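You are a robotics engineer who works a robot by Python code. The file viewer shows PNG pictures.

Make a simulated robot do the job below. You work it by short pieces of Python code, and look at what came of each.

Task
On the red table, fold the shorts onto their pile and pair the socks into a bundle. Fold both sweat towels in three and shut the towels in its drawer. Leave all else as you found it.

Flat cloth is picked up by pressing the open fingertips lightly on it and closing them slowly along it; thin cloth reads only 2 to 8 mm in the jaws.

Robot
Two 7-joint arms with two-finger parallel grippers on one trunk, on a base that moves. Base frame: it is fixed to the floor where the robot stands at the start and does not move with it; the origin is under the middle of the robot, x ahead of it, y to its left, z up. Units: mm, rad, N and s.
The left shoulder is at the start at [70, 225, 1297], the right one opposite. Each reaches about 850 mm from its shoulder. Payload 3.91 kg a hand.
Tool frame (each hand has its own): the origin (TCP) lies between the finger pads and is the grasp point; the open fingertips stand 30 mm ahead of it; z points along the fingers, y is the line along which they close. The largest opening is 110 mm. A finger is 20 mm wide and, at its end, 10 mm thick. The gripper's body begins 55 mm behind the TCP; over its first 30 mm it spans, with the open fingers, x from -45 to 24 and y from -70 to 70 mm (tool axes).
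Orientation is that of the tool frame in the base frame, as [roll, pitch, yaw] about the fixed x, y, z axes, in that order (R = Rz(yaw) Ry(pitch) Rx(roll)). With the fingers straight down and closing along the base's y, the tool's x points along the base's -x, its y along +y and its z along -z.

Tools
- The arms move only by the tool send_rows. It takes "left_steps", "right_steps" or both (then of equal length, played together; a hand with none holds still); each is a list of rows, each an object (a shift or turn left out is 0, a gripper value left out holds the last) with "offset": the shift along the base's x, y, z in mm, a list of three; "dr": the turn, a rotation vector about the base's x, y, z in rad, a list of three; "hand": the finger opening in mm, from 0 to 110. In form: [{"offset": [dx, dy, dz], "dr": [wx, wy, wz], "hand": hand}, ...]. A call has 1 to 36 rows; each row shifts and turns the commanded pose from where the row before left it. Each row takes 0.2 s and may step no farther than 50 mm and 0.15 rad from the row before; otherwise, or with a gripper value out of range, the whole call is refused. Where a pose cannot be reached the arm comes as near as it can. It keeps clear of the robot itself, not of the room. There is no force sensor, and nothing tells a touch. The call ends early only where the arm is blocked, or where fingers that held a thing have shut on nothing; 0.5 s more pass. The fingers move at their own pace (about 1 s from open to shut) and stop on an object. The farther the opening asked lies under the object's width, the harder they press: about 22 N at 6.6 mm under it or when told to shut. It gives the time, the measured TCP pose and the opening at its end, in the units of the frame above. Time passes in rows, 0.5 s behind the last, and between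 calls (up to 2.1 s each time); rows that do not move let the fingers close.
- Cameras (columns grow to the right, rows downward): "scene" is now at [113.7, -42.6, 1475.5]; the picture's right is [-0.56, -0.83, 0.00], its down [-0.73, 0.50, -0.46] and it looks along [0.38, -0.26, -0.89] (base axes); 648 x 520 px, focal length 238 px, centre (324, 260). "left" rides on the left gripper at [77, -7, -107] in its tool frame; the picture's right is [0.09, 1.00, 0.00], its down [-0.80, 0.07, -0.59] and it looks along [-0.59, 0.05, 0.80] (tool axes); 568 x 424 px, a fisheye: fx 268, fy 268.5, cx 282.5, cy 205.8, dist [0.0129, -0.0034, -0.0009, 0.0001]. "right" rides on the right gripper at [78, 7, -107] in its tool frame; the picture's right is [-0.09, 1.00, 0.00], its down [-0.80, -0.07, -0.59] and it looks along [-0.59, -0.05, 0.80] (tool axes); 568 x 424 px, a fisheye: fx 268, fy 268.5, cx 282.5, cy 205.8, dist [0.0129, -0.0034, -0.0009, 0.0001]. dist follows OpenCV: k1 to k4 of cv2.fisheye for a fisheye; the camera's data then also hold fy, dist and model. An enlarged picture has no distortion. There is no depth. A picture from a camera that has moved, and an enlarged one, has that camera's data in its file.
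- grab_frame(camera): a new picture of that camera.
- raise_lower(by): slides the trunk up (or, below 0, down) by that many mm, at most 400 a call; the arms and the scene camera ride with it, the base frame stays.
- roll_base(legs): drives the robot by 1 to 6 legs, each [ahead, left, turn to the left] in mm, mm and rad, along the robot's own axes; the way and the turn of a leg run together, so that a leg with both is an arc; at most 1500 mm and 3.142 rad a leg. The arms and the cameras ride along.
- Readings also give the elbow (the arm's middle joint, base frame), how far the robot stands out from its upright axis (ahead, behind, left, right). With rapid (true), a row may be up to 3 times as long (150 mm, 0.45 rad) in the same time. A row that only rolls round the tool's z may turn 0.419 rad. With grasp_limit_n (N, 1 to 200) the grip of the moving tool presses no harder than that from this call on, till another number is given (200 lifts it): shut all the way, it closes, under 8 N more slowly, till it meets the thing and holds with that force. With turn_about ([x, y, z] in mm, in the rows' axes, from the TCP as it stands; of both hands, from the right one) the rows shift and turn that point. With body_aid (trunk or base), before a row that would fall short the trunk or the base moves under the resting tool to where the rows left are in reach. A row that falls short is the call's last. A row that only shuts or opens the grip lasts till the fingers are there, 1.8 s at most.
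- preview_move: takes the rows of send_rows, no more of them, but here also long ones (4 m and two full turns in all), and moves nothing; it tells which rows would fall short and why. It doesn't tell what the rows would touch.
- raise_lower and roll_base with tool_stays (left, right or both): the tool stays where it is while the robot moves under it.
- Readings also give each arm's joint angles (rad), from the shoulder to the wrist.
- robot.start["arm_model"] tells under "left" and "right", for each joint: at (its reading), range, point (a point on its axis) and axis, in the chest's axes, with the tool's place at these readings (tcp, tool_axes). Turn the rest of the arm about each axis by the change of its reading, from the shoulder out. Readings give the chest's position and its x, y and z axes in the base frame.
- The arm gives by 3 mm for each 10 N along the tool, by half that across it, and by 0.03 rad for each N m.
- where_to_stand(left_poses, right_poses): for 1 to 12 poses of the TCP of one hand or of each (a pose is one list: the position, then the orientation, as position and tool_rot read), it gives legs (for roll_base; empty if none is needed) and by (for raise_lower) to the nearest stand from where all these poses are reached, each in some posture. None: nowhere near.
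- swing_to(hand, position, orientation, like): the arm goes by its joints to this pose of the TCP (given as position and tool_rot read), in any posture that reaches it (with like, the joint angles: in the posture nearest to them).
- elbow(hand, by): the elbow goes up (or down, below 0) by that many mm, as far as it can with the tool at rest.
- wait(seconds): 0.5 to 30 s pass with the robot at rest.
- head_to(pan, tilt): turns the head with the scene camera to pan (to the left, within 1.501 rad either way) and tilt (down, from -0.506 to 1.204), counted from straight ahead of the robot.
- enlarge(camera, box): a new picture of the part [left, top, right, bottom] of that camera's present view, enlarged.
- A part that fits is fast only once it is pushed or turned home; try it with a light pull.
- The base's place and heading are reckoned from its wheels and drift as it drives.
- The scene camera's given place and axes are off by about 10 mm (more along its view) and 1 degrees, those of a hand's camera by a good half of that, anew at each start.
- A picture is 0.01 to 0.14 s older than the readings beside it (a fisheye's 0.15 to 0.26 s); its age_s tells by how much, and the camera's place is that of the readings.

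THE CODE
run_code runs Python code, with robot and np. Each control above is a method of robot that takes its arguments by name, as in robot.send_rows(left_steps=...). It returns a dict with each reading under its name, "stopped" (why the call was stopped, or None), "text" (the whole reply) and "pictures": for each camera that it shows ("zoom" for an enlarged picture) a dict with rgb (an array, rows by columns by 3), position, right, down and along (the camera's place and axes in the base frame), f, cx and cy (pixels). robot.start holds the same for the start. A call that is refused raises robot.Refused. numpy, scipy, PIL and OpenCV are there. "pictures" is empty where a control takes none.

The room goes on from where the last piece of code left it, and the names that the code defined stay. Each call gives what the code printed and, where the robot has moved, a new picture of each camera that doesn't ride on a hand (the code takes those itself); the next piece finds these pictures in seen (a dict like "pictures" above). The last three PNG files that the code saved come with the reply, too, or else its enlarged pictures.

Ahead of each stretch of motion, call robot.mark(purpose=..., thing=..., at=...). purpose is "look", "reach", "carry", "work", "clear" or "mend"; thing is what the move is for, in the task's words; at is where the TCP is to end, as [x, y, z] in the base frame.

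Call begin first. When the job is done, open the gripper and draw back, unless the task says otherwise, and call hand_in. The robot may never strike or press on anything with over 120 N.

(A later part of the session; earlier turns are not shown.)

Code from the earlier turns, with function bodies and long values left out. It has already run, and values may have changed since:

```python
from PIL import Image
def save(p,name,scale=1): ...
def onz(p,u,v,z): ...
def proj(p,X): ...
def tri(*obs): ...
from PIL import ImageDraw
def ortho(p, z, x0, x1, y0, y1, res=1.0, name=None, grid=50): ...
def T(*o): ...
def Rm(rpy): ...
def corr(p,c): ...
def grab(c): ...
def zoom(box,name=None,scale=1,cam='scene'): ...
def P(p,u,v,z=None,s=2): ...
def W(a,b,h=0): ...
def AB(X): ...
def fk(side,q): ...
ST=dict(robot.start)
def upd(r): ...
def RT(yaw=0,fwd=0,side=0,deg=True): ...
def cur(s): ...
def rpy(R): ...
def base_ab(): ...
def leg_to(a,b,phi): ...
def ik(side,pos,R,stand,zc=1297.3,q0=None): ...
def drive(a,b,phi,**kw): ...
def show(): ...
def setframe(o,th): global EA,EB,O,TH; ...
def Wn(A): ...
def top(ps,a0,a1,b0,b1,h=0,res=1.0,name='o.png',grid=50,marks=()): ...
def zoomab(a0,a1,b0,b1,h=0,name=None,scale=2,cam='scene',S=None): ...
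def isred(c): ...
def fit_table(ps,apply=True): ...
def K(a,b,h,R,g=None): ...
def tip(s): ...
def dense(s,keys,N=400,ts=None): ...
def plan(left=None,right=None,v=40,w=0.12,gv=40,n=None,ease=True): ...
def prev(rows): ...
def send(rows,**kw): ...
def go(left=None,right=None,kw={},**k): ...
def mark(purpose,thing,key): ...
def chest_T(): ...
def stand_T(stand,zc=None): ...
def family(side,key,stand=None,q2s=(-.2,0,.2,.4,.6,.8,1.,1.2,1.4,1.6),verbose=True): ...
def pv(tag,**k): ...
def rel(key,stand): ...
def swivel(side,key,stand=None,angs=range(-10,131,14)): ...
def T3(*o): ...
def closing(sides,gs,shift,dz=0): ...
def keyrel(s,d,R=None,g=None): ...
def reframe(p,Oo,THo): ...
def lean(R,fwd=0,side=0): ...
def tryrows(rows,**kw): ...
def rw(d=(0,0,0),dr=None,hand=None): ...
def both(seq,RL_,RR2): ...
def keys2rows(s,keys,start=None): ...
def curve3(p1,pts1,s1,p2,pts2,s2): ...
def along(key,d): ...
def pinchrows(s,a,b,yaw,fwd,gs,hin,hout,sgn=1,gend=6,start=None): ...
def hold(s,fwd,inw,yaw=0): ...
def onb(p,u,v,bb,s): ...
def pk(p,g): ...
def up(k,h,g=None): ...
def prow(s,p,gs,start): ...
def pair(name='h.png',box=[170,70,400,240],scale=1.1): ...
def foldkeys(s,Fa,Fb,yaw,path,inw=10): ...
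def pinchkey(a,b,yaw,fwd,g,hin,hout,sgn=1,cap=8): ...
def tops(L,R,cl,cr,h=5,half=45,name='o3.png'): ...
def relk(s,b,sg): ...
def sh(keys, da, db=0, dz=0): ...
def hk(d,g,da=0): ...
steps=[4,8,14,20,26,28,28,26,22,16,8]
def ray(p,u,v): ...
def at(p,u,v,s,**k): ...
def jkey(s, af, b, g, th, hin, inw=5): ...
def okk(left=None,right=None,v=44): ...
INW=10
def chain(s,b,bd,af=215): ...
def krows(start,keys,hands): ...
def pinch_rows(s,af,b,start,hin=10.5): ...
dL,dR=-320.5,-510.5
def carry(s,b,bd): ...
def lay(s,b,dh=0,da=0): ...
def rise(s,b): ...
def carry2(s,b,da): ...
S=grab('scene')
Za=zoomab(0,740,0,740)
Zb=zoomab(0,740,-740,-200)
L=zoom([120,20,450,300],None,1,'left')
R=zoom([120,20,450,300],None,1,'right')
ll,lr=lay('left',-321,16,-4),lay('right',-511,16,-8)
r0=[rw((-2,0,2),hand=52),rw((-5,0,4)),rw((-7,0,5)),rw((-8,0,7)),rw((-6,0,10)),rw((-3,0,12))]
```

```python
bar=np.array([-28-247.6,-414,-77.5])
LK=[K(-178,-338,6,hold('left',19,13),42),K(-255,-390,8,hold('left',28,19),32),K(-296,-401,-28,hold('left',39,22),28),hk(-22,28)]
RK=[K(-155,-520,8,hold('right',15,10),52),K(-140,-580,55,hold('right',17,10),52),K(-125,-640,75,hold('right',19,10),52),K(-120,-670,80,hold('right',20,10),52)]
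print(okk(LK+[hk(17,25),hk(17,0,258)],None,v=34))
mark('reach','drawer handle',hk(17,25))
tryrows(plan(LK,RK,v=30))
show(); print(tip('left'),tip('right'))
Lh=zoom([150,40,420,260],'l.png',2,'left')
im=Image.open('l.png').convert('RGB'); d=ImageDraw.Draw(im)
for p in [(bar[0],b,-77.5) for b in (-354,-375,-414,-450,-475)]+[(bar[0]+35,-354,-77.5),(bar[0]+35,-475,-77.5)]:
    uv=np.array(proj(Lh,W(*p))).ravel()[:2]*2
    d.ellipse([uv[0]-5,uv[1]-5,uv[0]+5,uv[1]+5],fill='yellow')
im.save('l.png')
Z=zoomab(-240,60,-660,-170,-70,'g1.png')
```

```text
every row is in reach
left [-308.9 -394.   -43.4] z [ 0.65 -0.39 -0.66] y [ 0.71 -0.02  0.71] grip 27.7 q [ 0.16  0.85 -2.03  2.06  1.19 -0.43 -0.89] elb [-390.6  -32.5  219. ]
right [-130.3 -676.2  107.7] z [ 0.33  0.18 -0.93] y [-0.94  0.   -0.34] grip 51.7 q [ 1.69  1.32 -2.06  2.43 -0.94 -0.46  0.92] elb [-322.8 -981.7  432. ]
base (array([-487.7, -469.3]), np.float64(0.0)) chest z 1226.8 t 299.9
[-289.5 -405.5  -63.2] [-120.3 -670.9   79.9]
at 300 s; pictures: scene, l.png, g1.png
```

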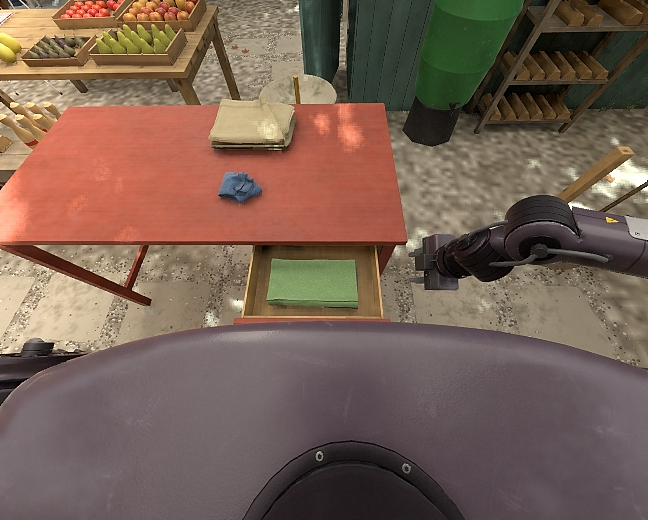

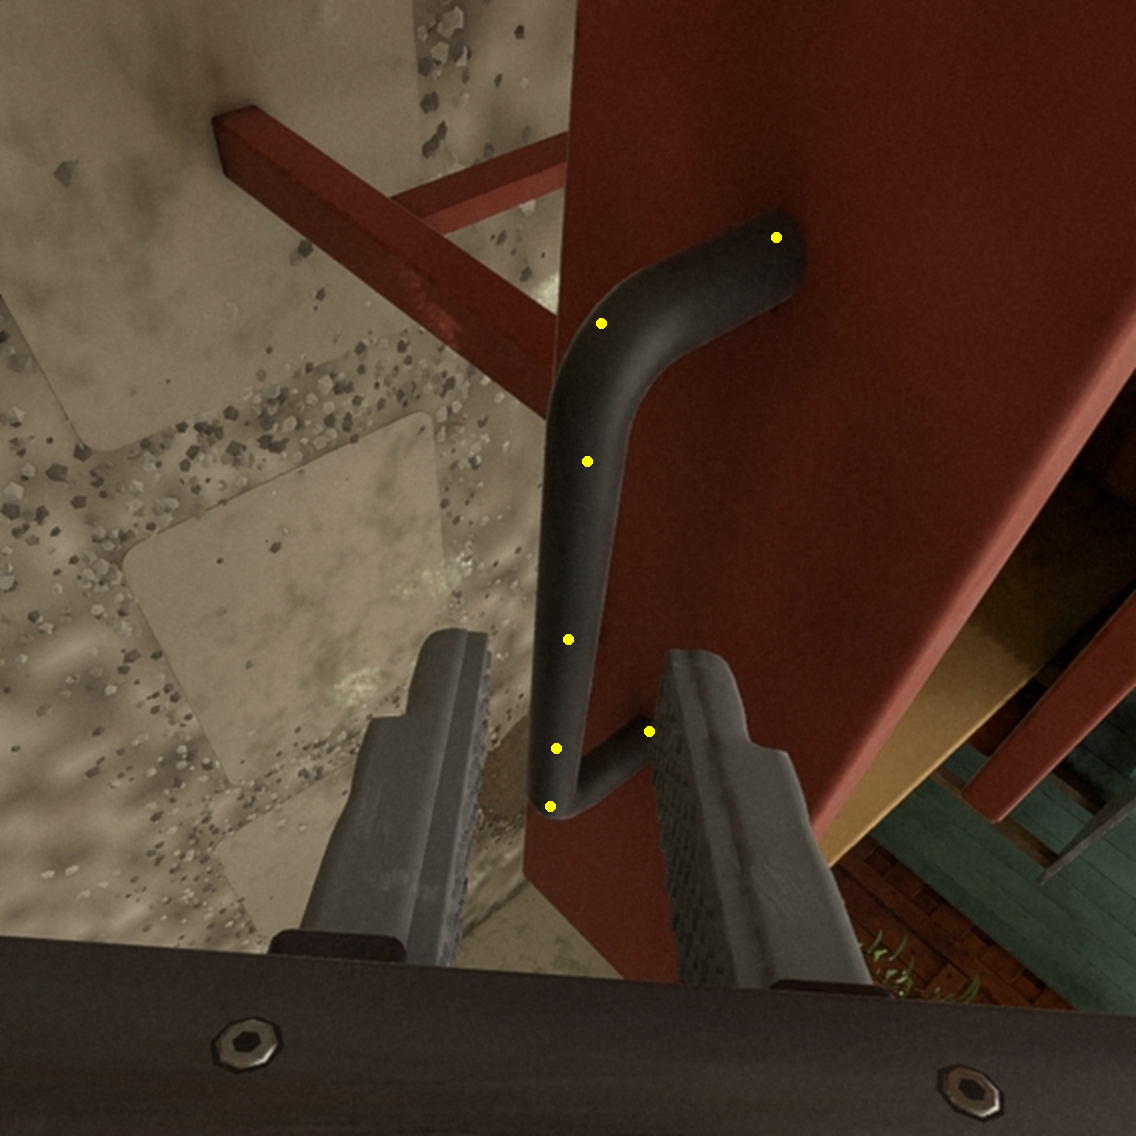

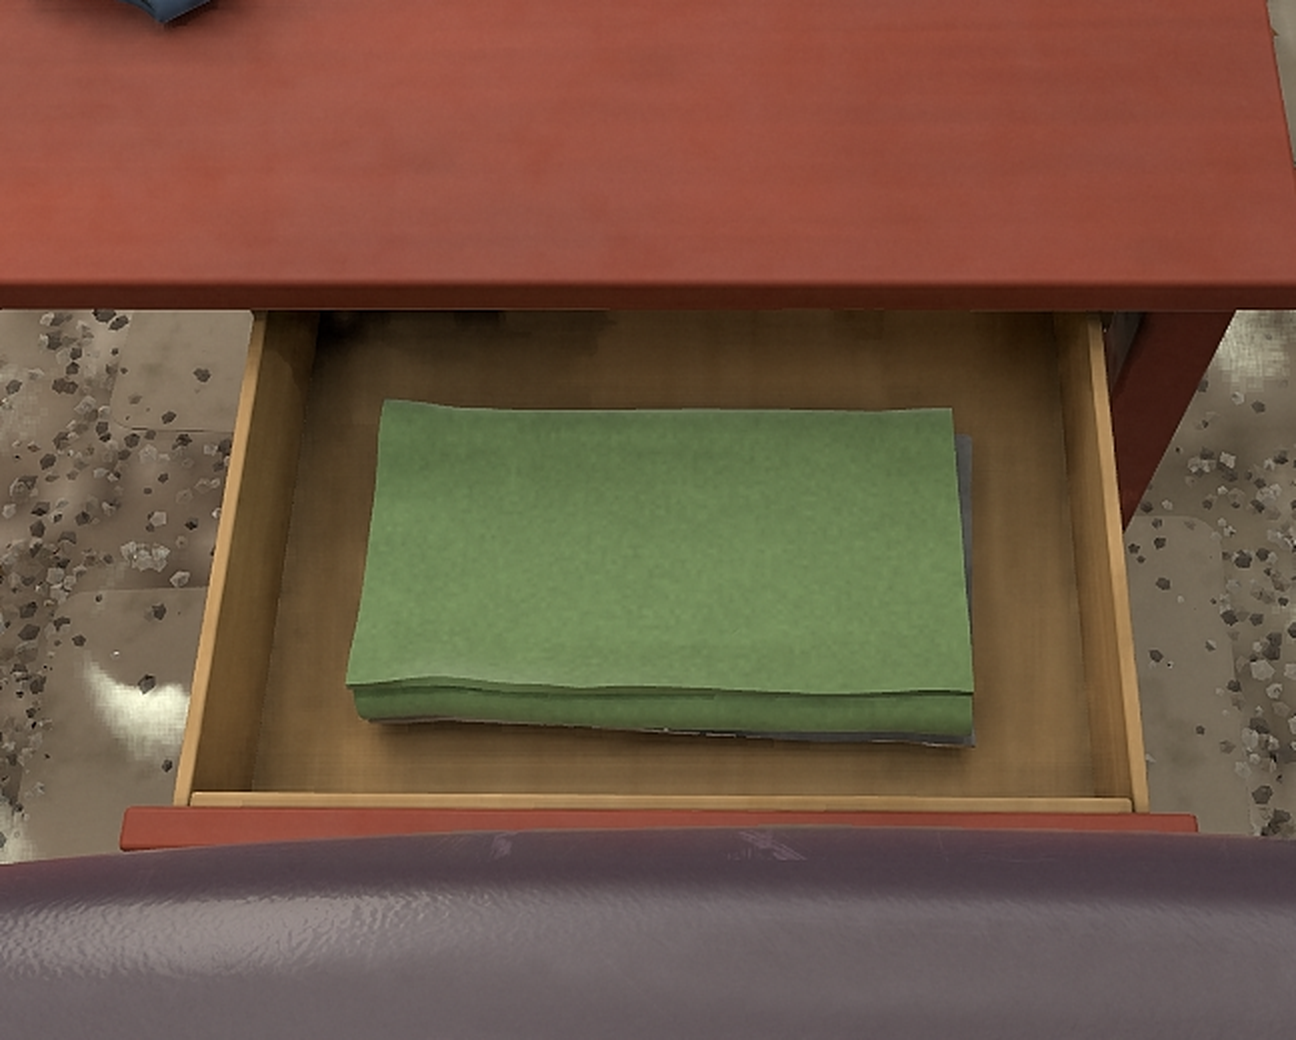

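```python
rows=plan([hk(17,25)],None,v=16)
rows['left_steps']+= [rw(hand=0)]
tryrows(rows)
print(tip('left'),ST['left'].get('opening') if isinstance(ST['left'],dict) else '')
show()
t1=tip('left')
mark('work','drawer: push shut',hk(17,0,247.6))
steps=[5,10,16,22,26,28,28,28,26,22,17,12,8,5,3]
print(sum(steps))
tryrows({'left_steps':[rw((s,0,0)) for s in steps]})
show(); print(tip('left'),'moved',tip('left')[0]-t1[0])
Lh=zoom([150,40,420,260],'l.png',1.5,'left')
Z=zoomab(-100,200,-720,-170,0,'g1.png')
Rh=zoom([200,20,400,200],'r.png',1.5,'right')
```

```text
Traceback (most recent call last):
  File "code138", line 4, in <module>
    print(tip('left'),ST['left'].get('opening') if isinstance(ST['left'],dict) else '')
                                                              ~~^^^^^^^^
KeyError: 'left'
at 302 s; pictures: scene
```

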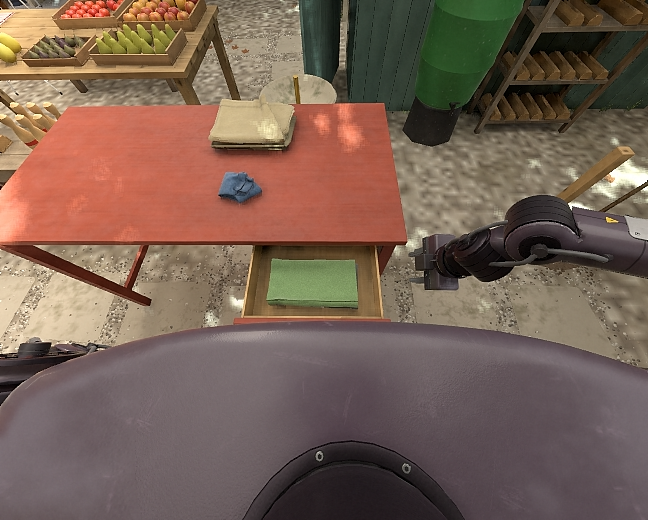

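```python
show()
t1=tip('left'); print(t1)
og=[v for k,v in ST.items() if 'left' in k and ('open' in k or 'hand' in k or 'grip' in k)]
print(og,list(ST.keys()))
assert any(np.isscalar(v) and not isinstance(v,str) and 9<v<14 for v in og)
mark('work','drawer: push shut',hk(17,0,247.6))
steps=[5,10,16,22,26,28,28,28,26,22,17,12,8,5,3]
tryrows({'left_steps':[rw((s,0,0)) for s in steps]})
show(); print(tip('left'),'moved',tip('left')[0]-t1[0])
Lh=zoom([150,40,420,260],'l.png',1.5,'left')
Z=zoomab(-100,200,-720,-170,0,'g1.png')
Rh=zoom([200,20,400,200],'r.png',1.5,'right')
```

```text
left [-284.  -409.2  -69.1] z [ 0.65 -0.39 -0.65] y [ 0.71 -0.01  0.71] grip 12.2 q [ 0.2   0.78 -1.97  1.96  1.09 -0.47 -0.78] elb [-379.6  -47.3  207. ]
right [-130.3 -676.2  107.7] z [ 0.33  0.18 -0.93] y [-0.94  0.   -0.34] grip 51.7 q [ 1.69  1.32 -2.06  2.43 -0.94 -0.46  0.92] elb [-322.8 -981.7  432. ]
base (array([-487.7, -469.3]), np.float64(0.0)) chest z 1226.8 t 301.7
[-264.6 -420.9  -88.7]
[12.2] ['stopped', 'text', 'clock', 'left_position', 'left_tool_rot', 'left_grip_width', 'left_joint angles', 'left_elbow', 'right_position', 'right_tool_rot', 'right_grip_width', 'right_joint angles', 'right_elbow', 'trunk travel left (down, up)', 'robot x, y, heading', 'stands out', 'chest position', 'chest axes', 'head pan, tilt', 'pictures', 'arm_model', "left joints allow a turn about the tool's z of", "right joints allow a turn about the tool's z of"]
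left [ -36.5 -408.4  -69.2] z [ 0.64 -0.39 -0.66] y [ 0.72 -0.    0.7 ] grip 11.8 q [ 0.62  0.76 -1.64  1.72  0.24 -0.55 -0.16] elb [-282.5  -52.8  242. ]
right [-130.9 -675.5  108.2] z [ 0.33  0.18 -0.93] y [-0.94 -0.   -0.34] grip 51.7 q [ 1.69  1.32 -2.06  2.43 -0.94 -0.46  0.92] elb [-322.8 -981.7  431. ]
base (array([-487.7, -469.3]), np.float64(0.0)) chest z 1226.5 t 304.9
[ -17.2 -420.1  -89. ] moved 247.40000000000003
at 305 s; pictures: scene, l.png, g1.png, r.png
```

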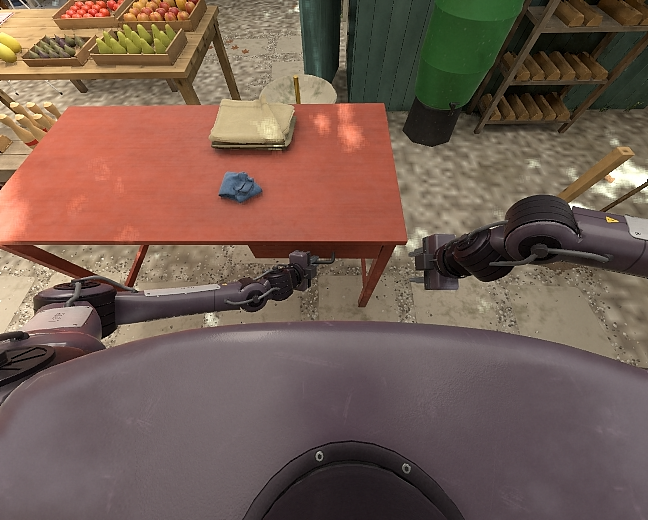

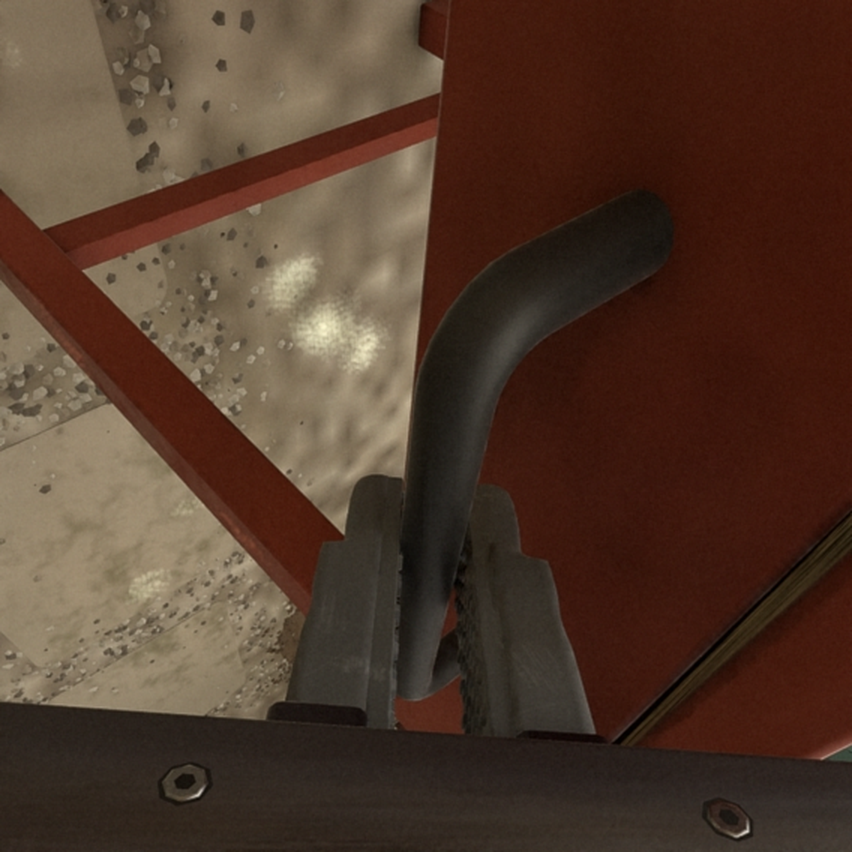

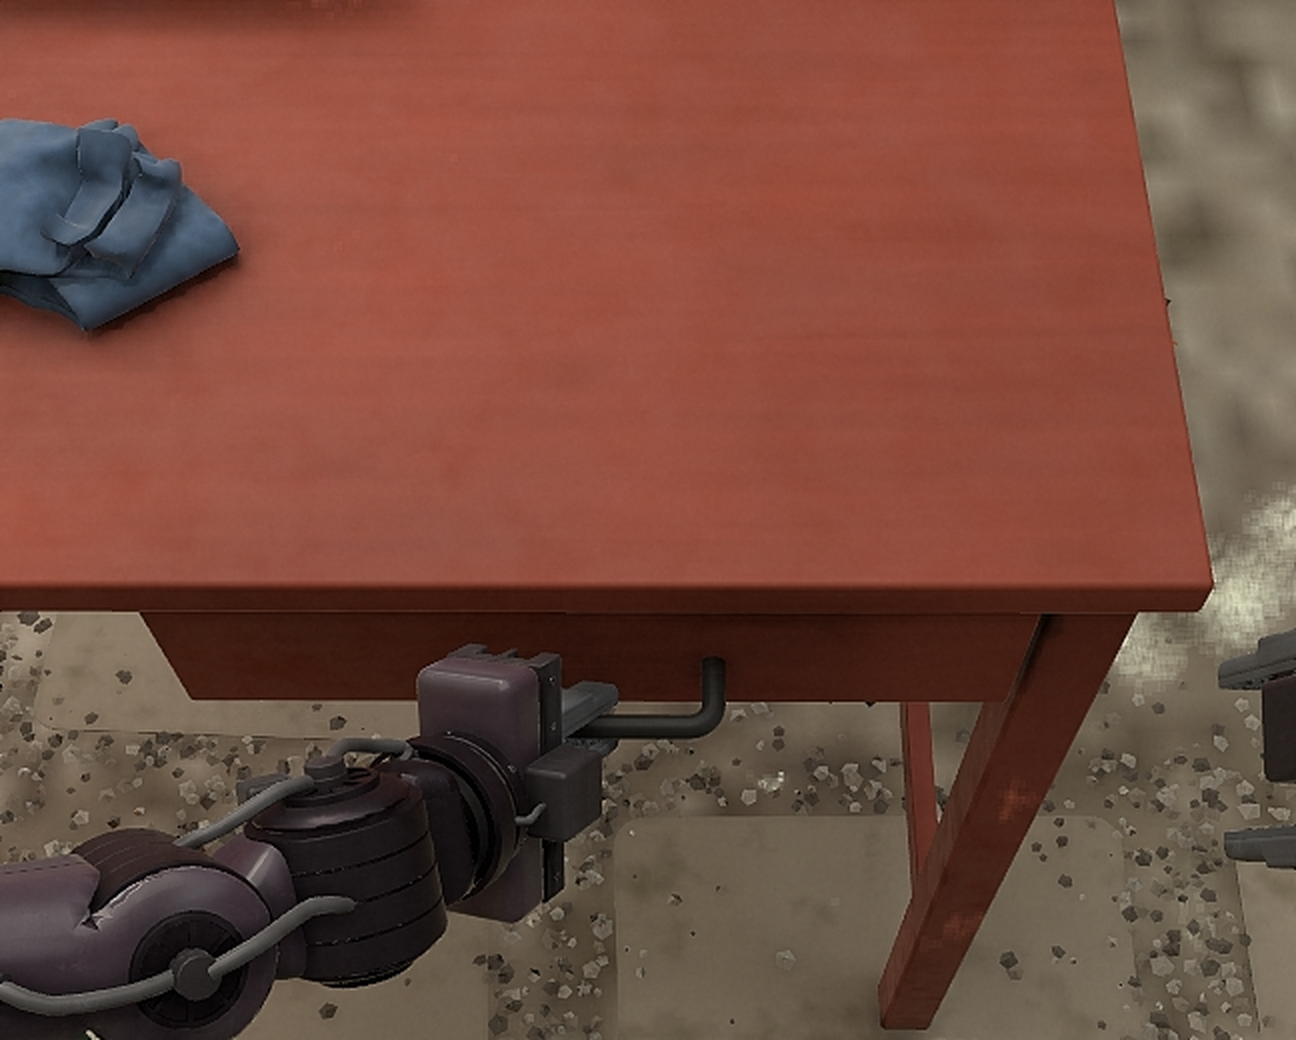

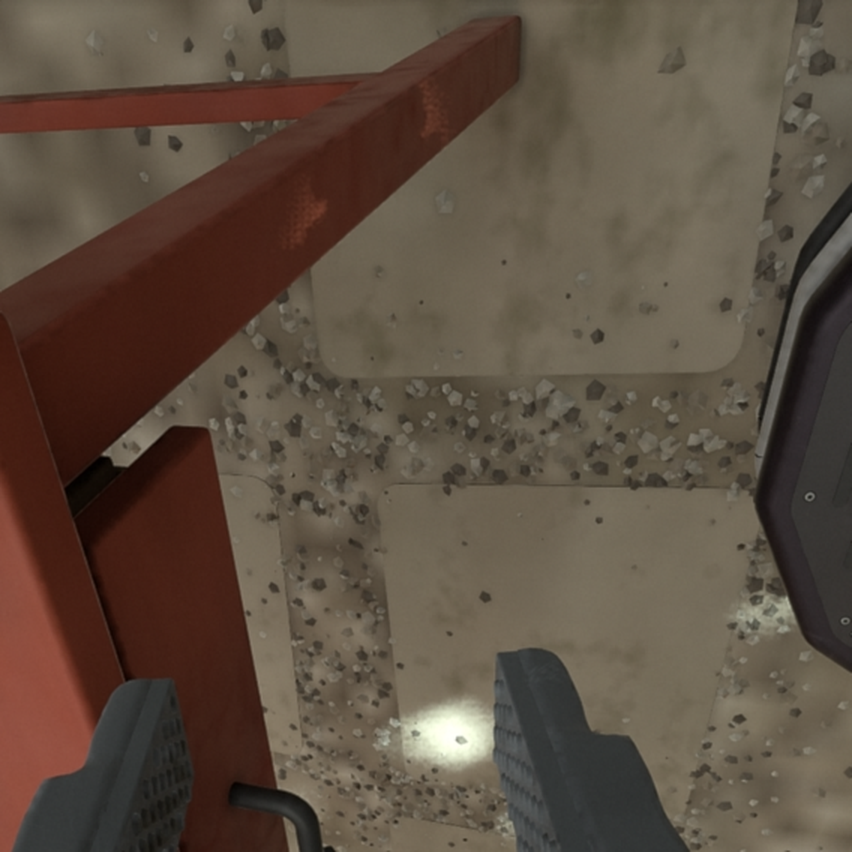

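```python
bar=np.array([-28,-414,-77.5])
mark('clear','drawer handle: let go and draw back',K(-135,-350,20,hold('left',35,18)))
send({'left_steps':[rw((-7.5,0,0),hand=26),rw(),rw()]})
tryrows(plan([hk(-20,26),K(-85,-385,-22,hold('left',42,21),45),K(-135,-330,20,hold('left',35,18),60)],None,v=26))
show(); print(tip('left'))
Z1=zoomab(-100,200,-720,-170,0,'g1.png')
Z2=zoomab(100,320,-280,-50,20,'g2.png')
Z3=zoomab(350,700,-370,30,40,'g3.png')
```

```text
left [-151.2 -319.9   43.5] z [ 0.54 -0.31 -0.78] y [ 0.82 -0.    0.57] grip 58.5 q [ 0.61  1.34 -1.61  2.39  0.05 -0.73 -0.04] elb [-365.7   41.8  357. ]
right [-130.1 -675.8  107.7] z [ 0.33  0.18 -0.93] y [-0.94  0.   -0.34] grip 51.7 q [ 1.69  1.32 -2.06  2.44 -0.94 -0.46  0.92] elb [-323.8 -981.5  431. ]
base (array([-487.7, -469.3]), np.float64(0.0)) chest z 1226.5 t 308.1
[-134.9 -329.2   20.2]
at 308 s; pictures: scene, g1.png, g2.png, g3.png
```

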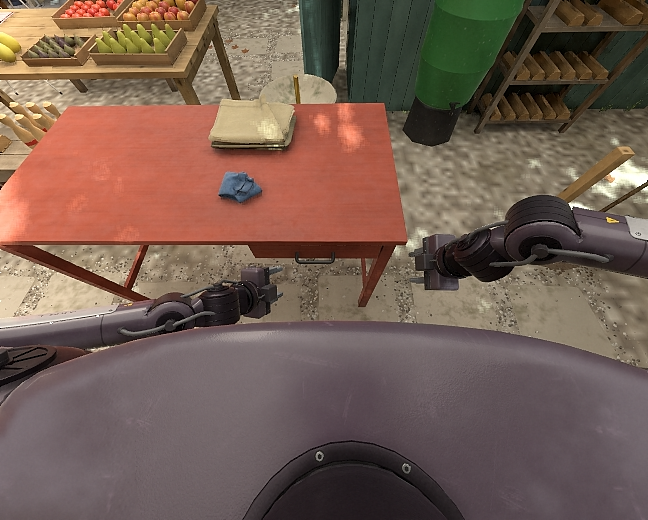

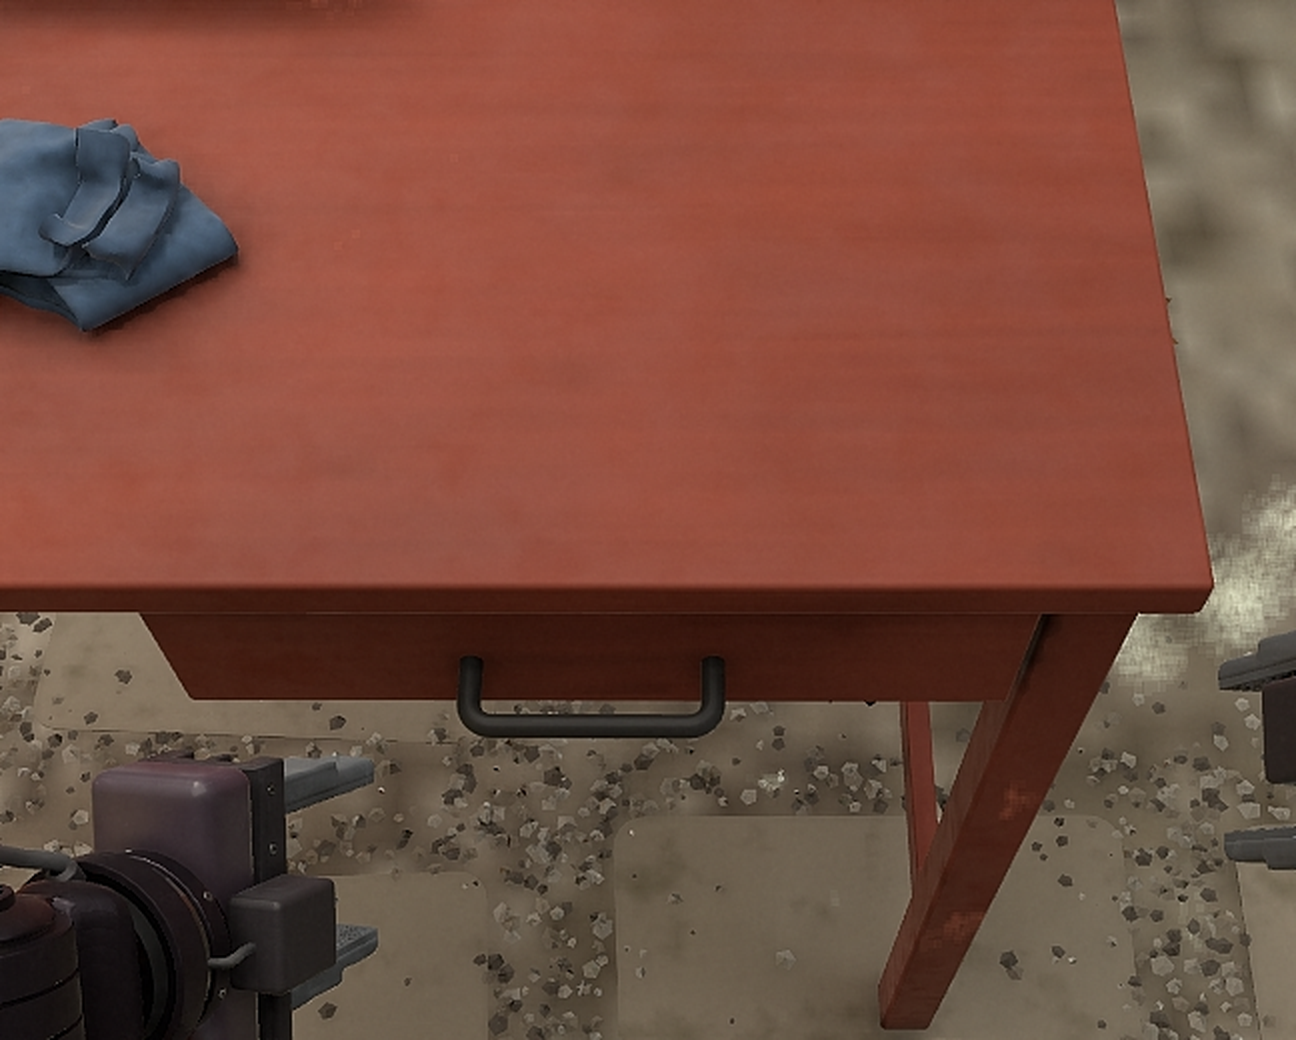

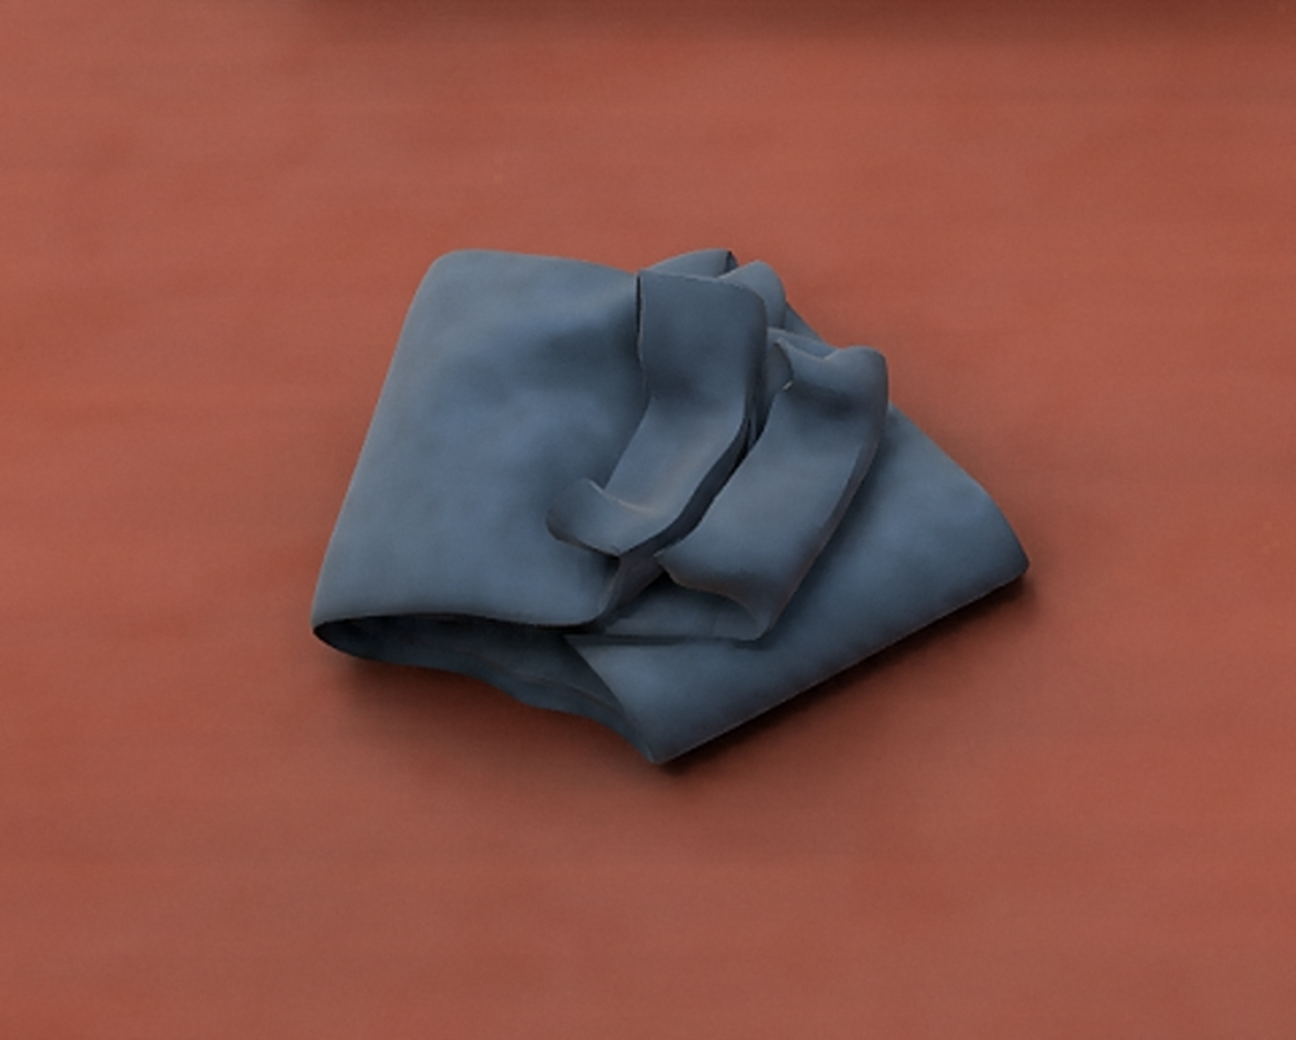

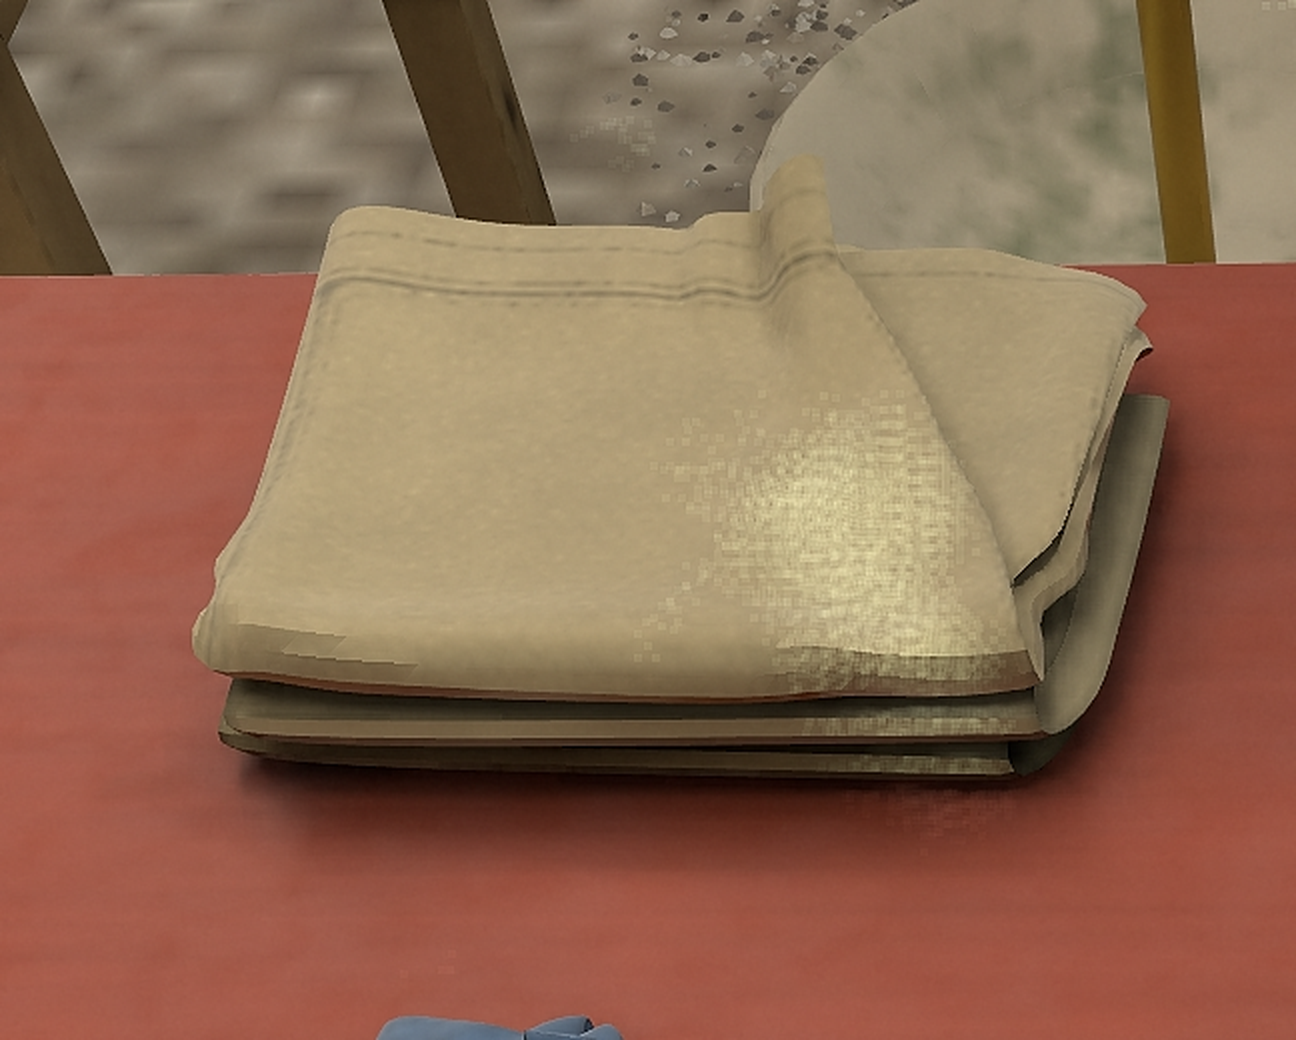

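Request:
hand_in()

```text
Handed in.
```

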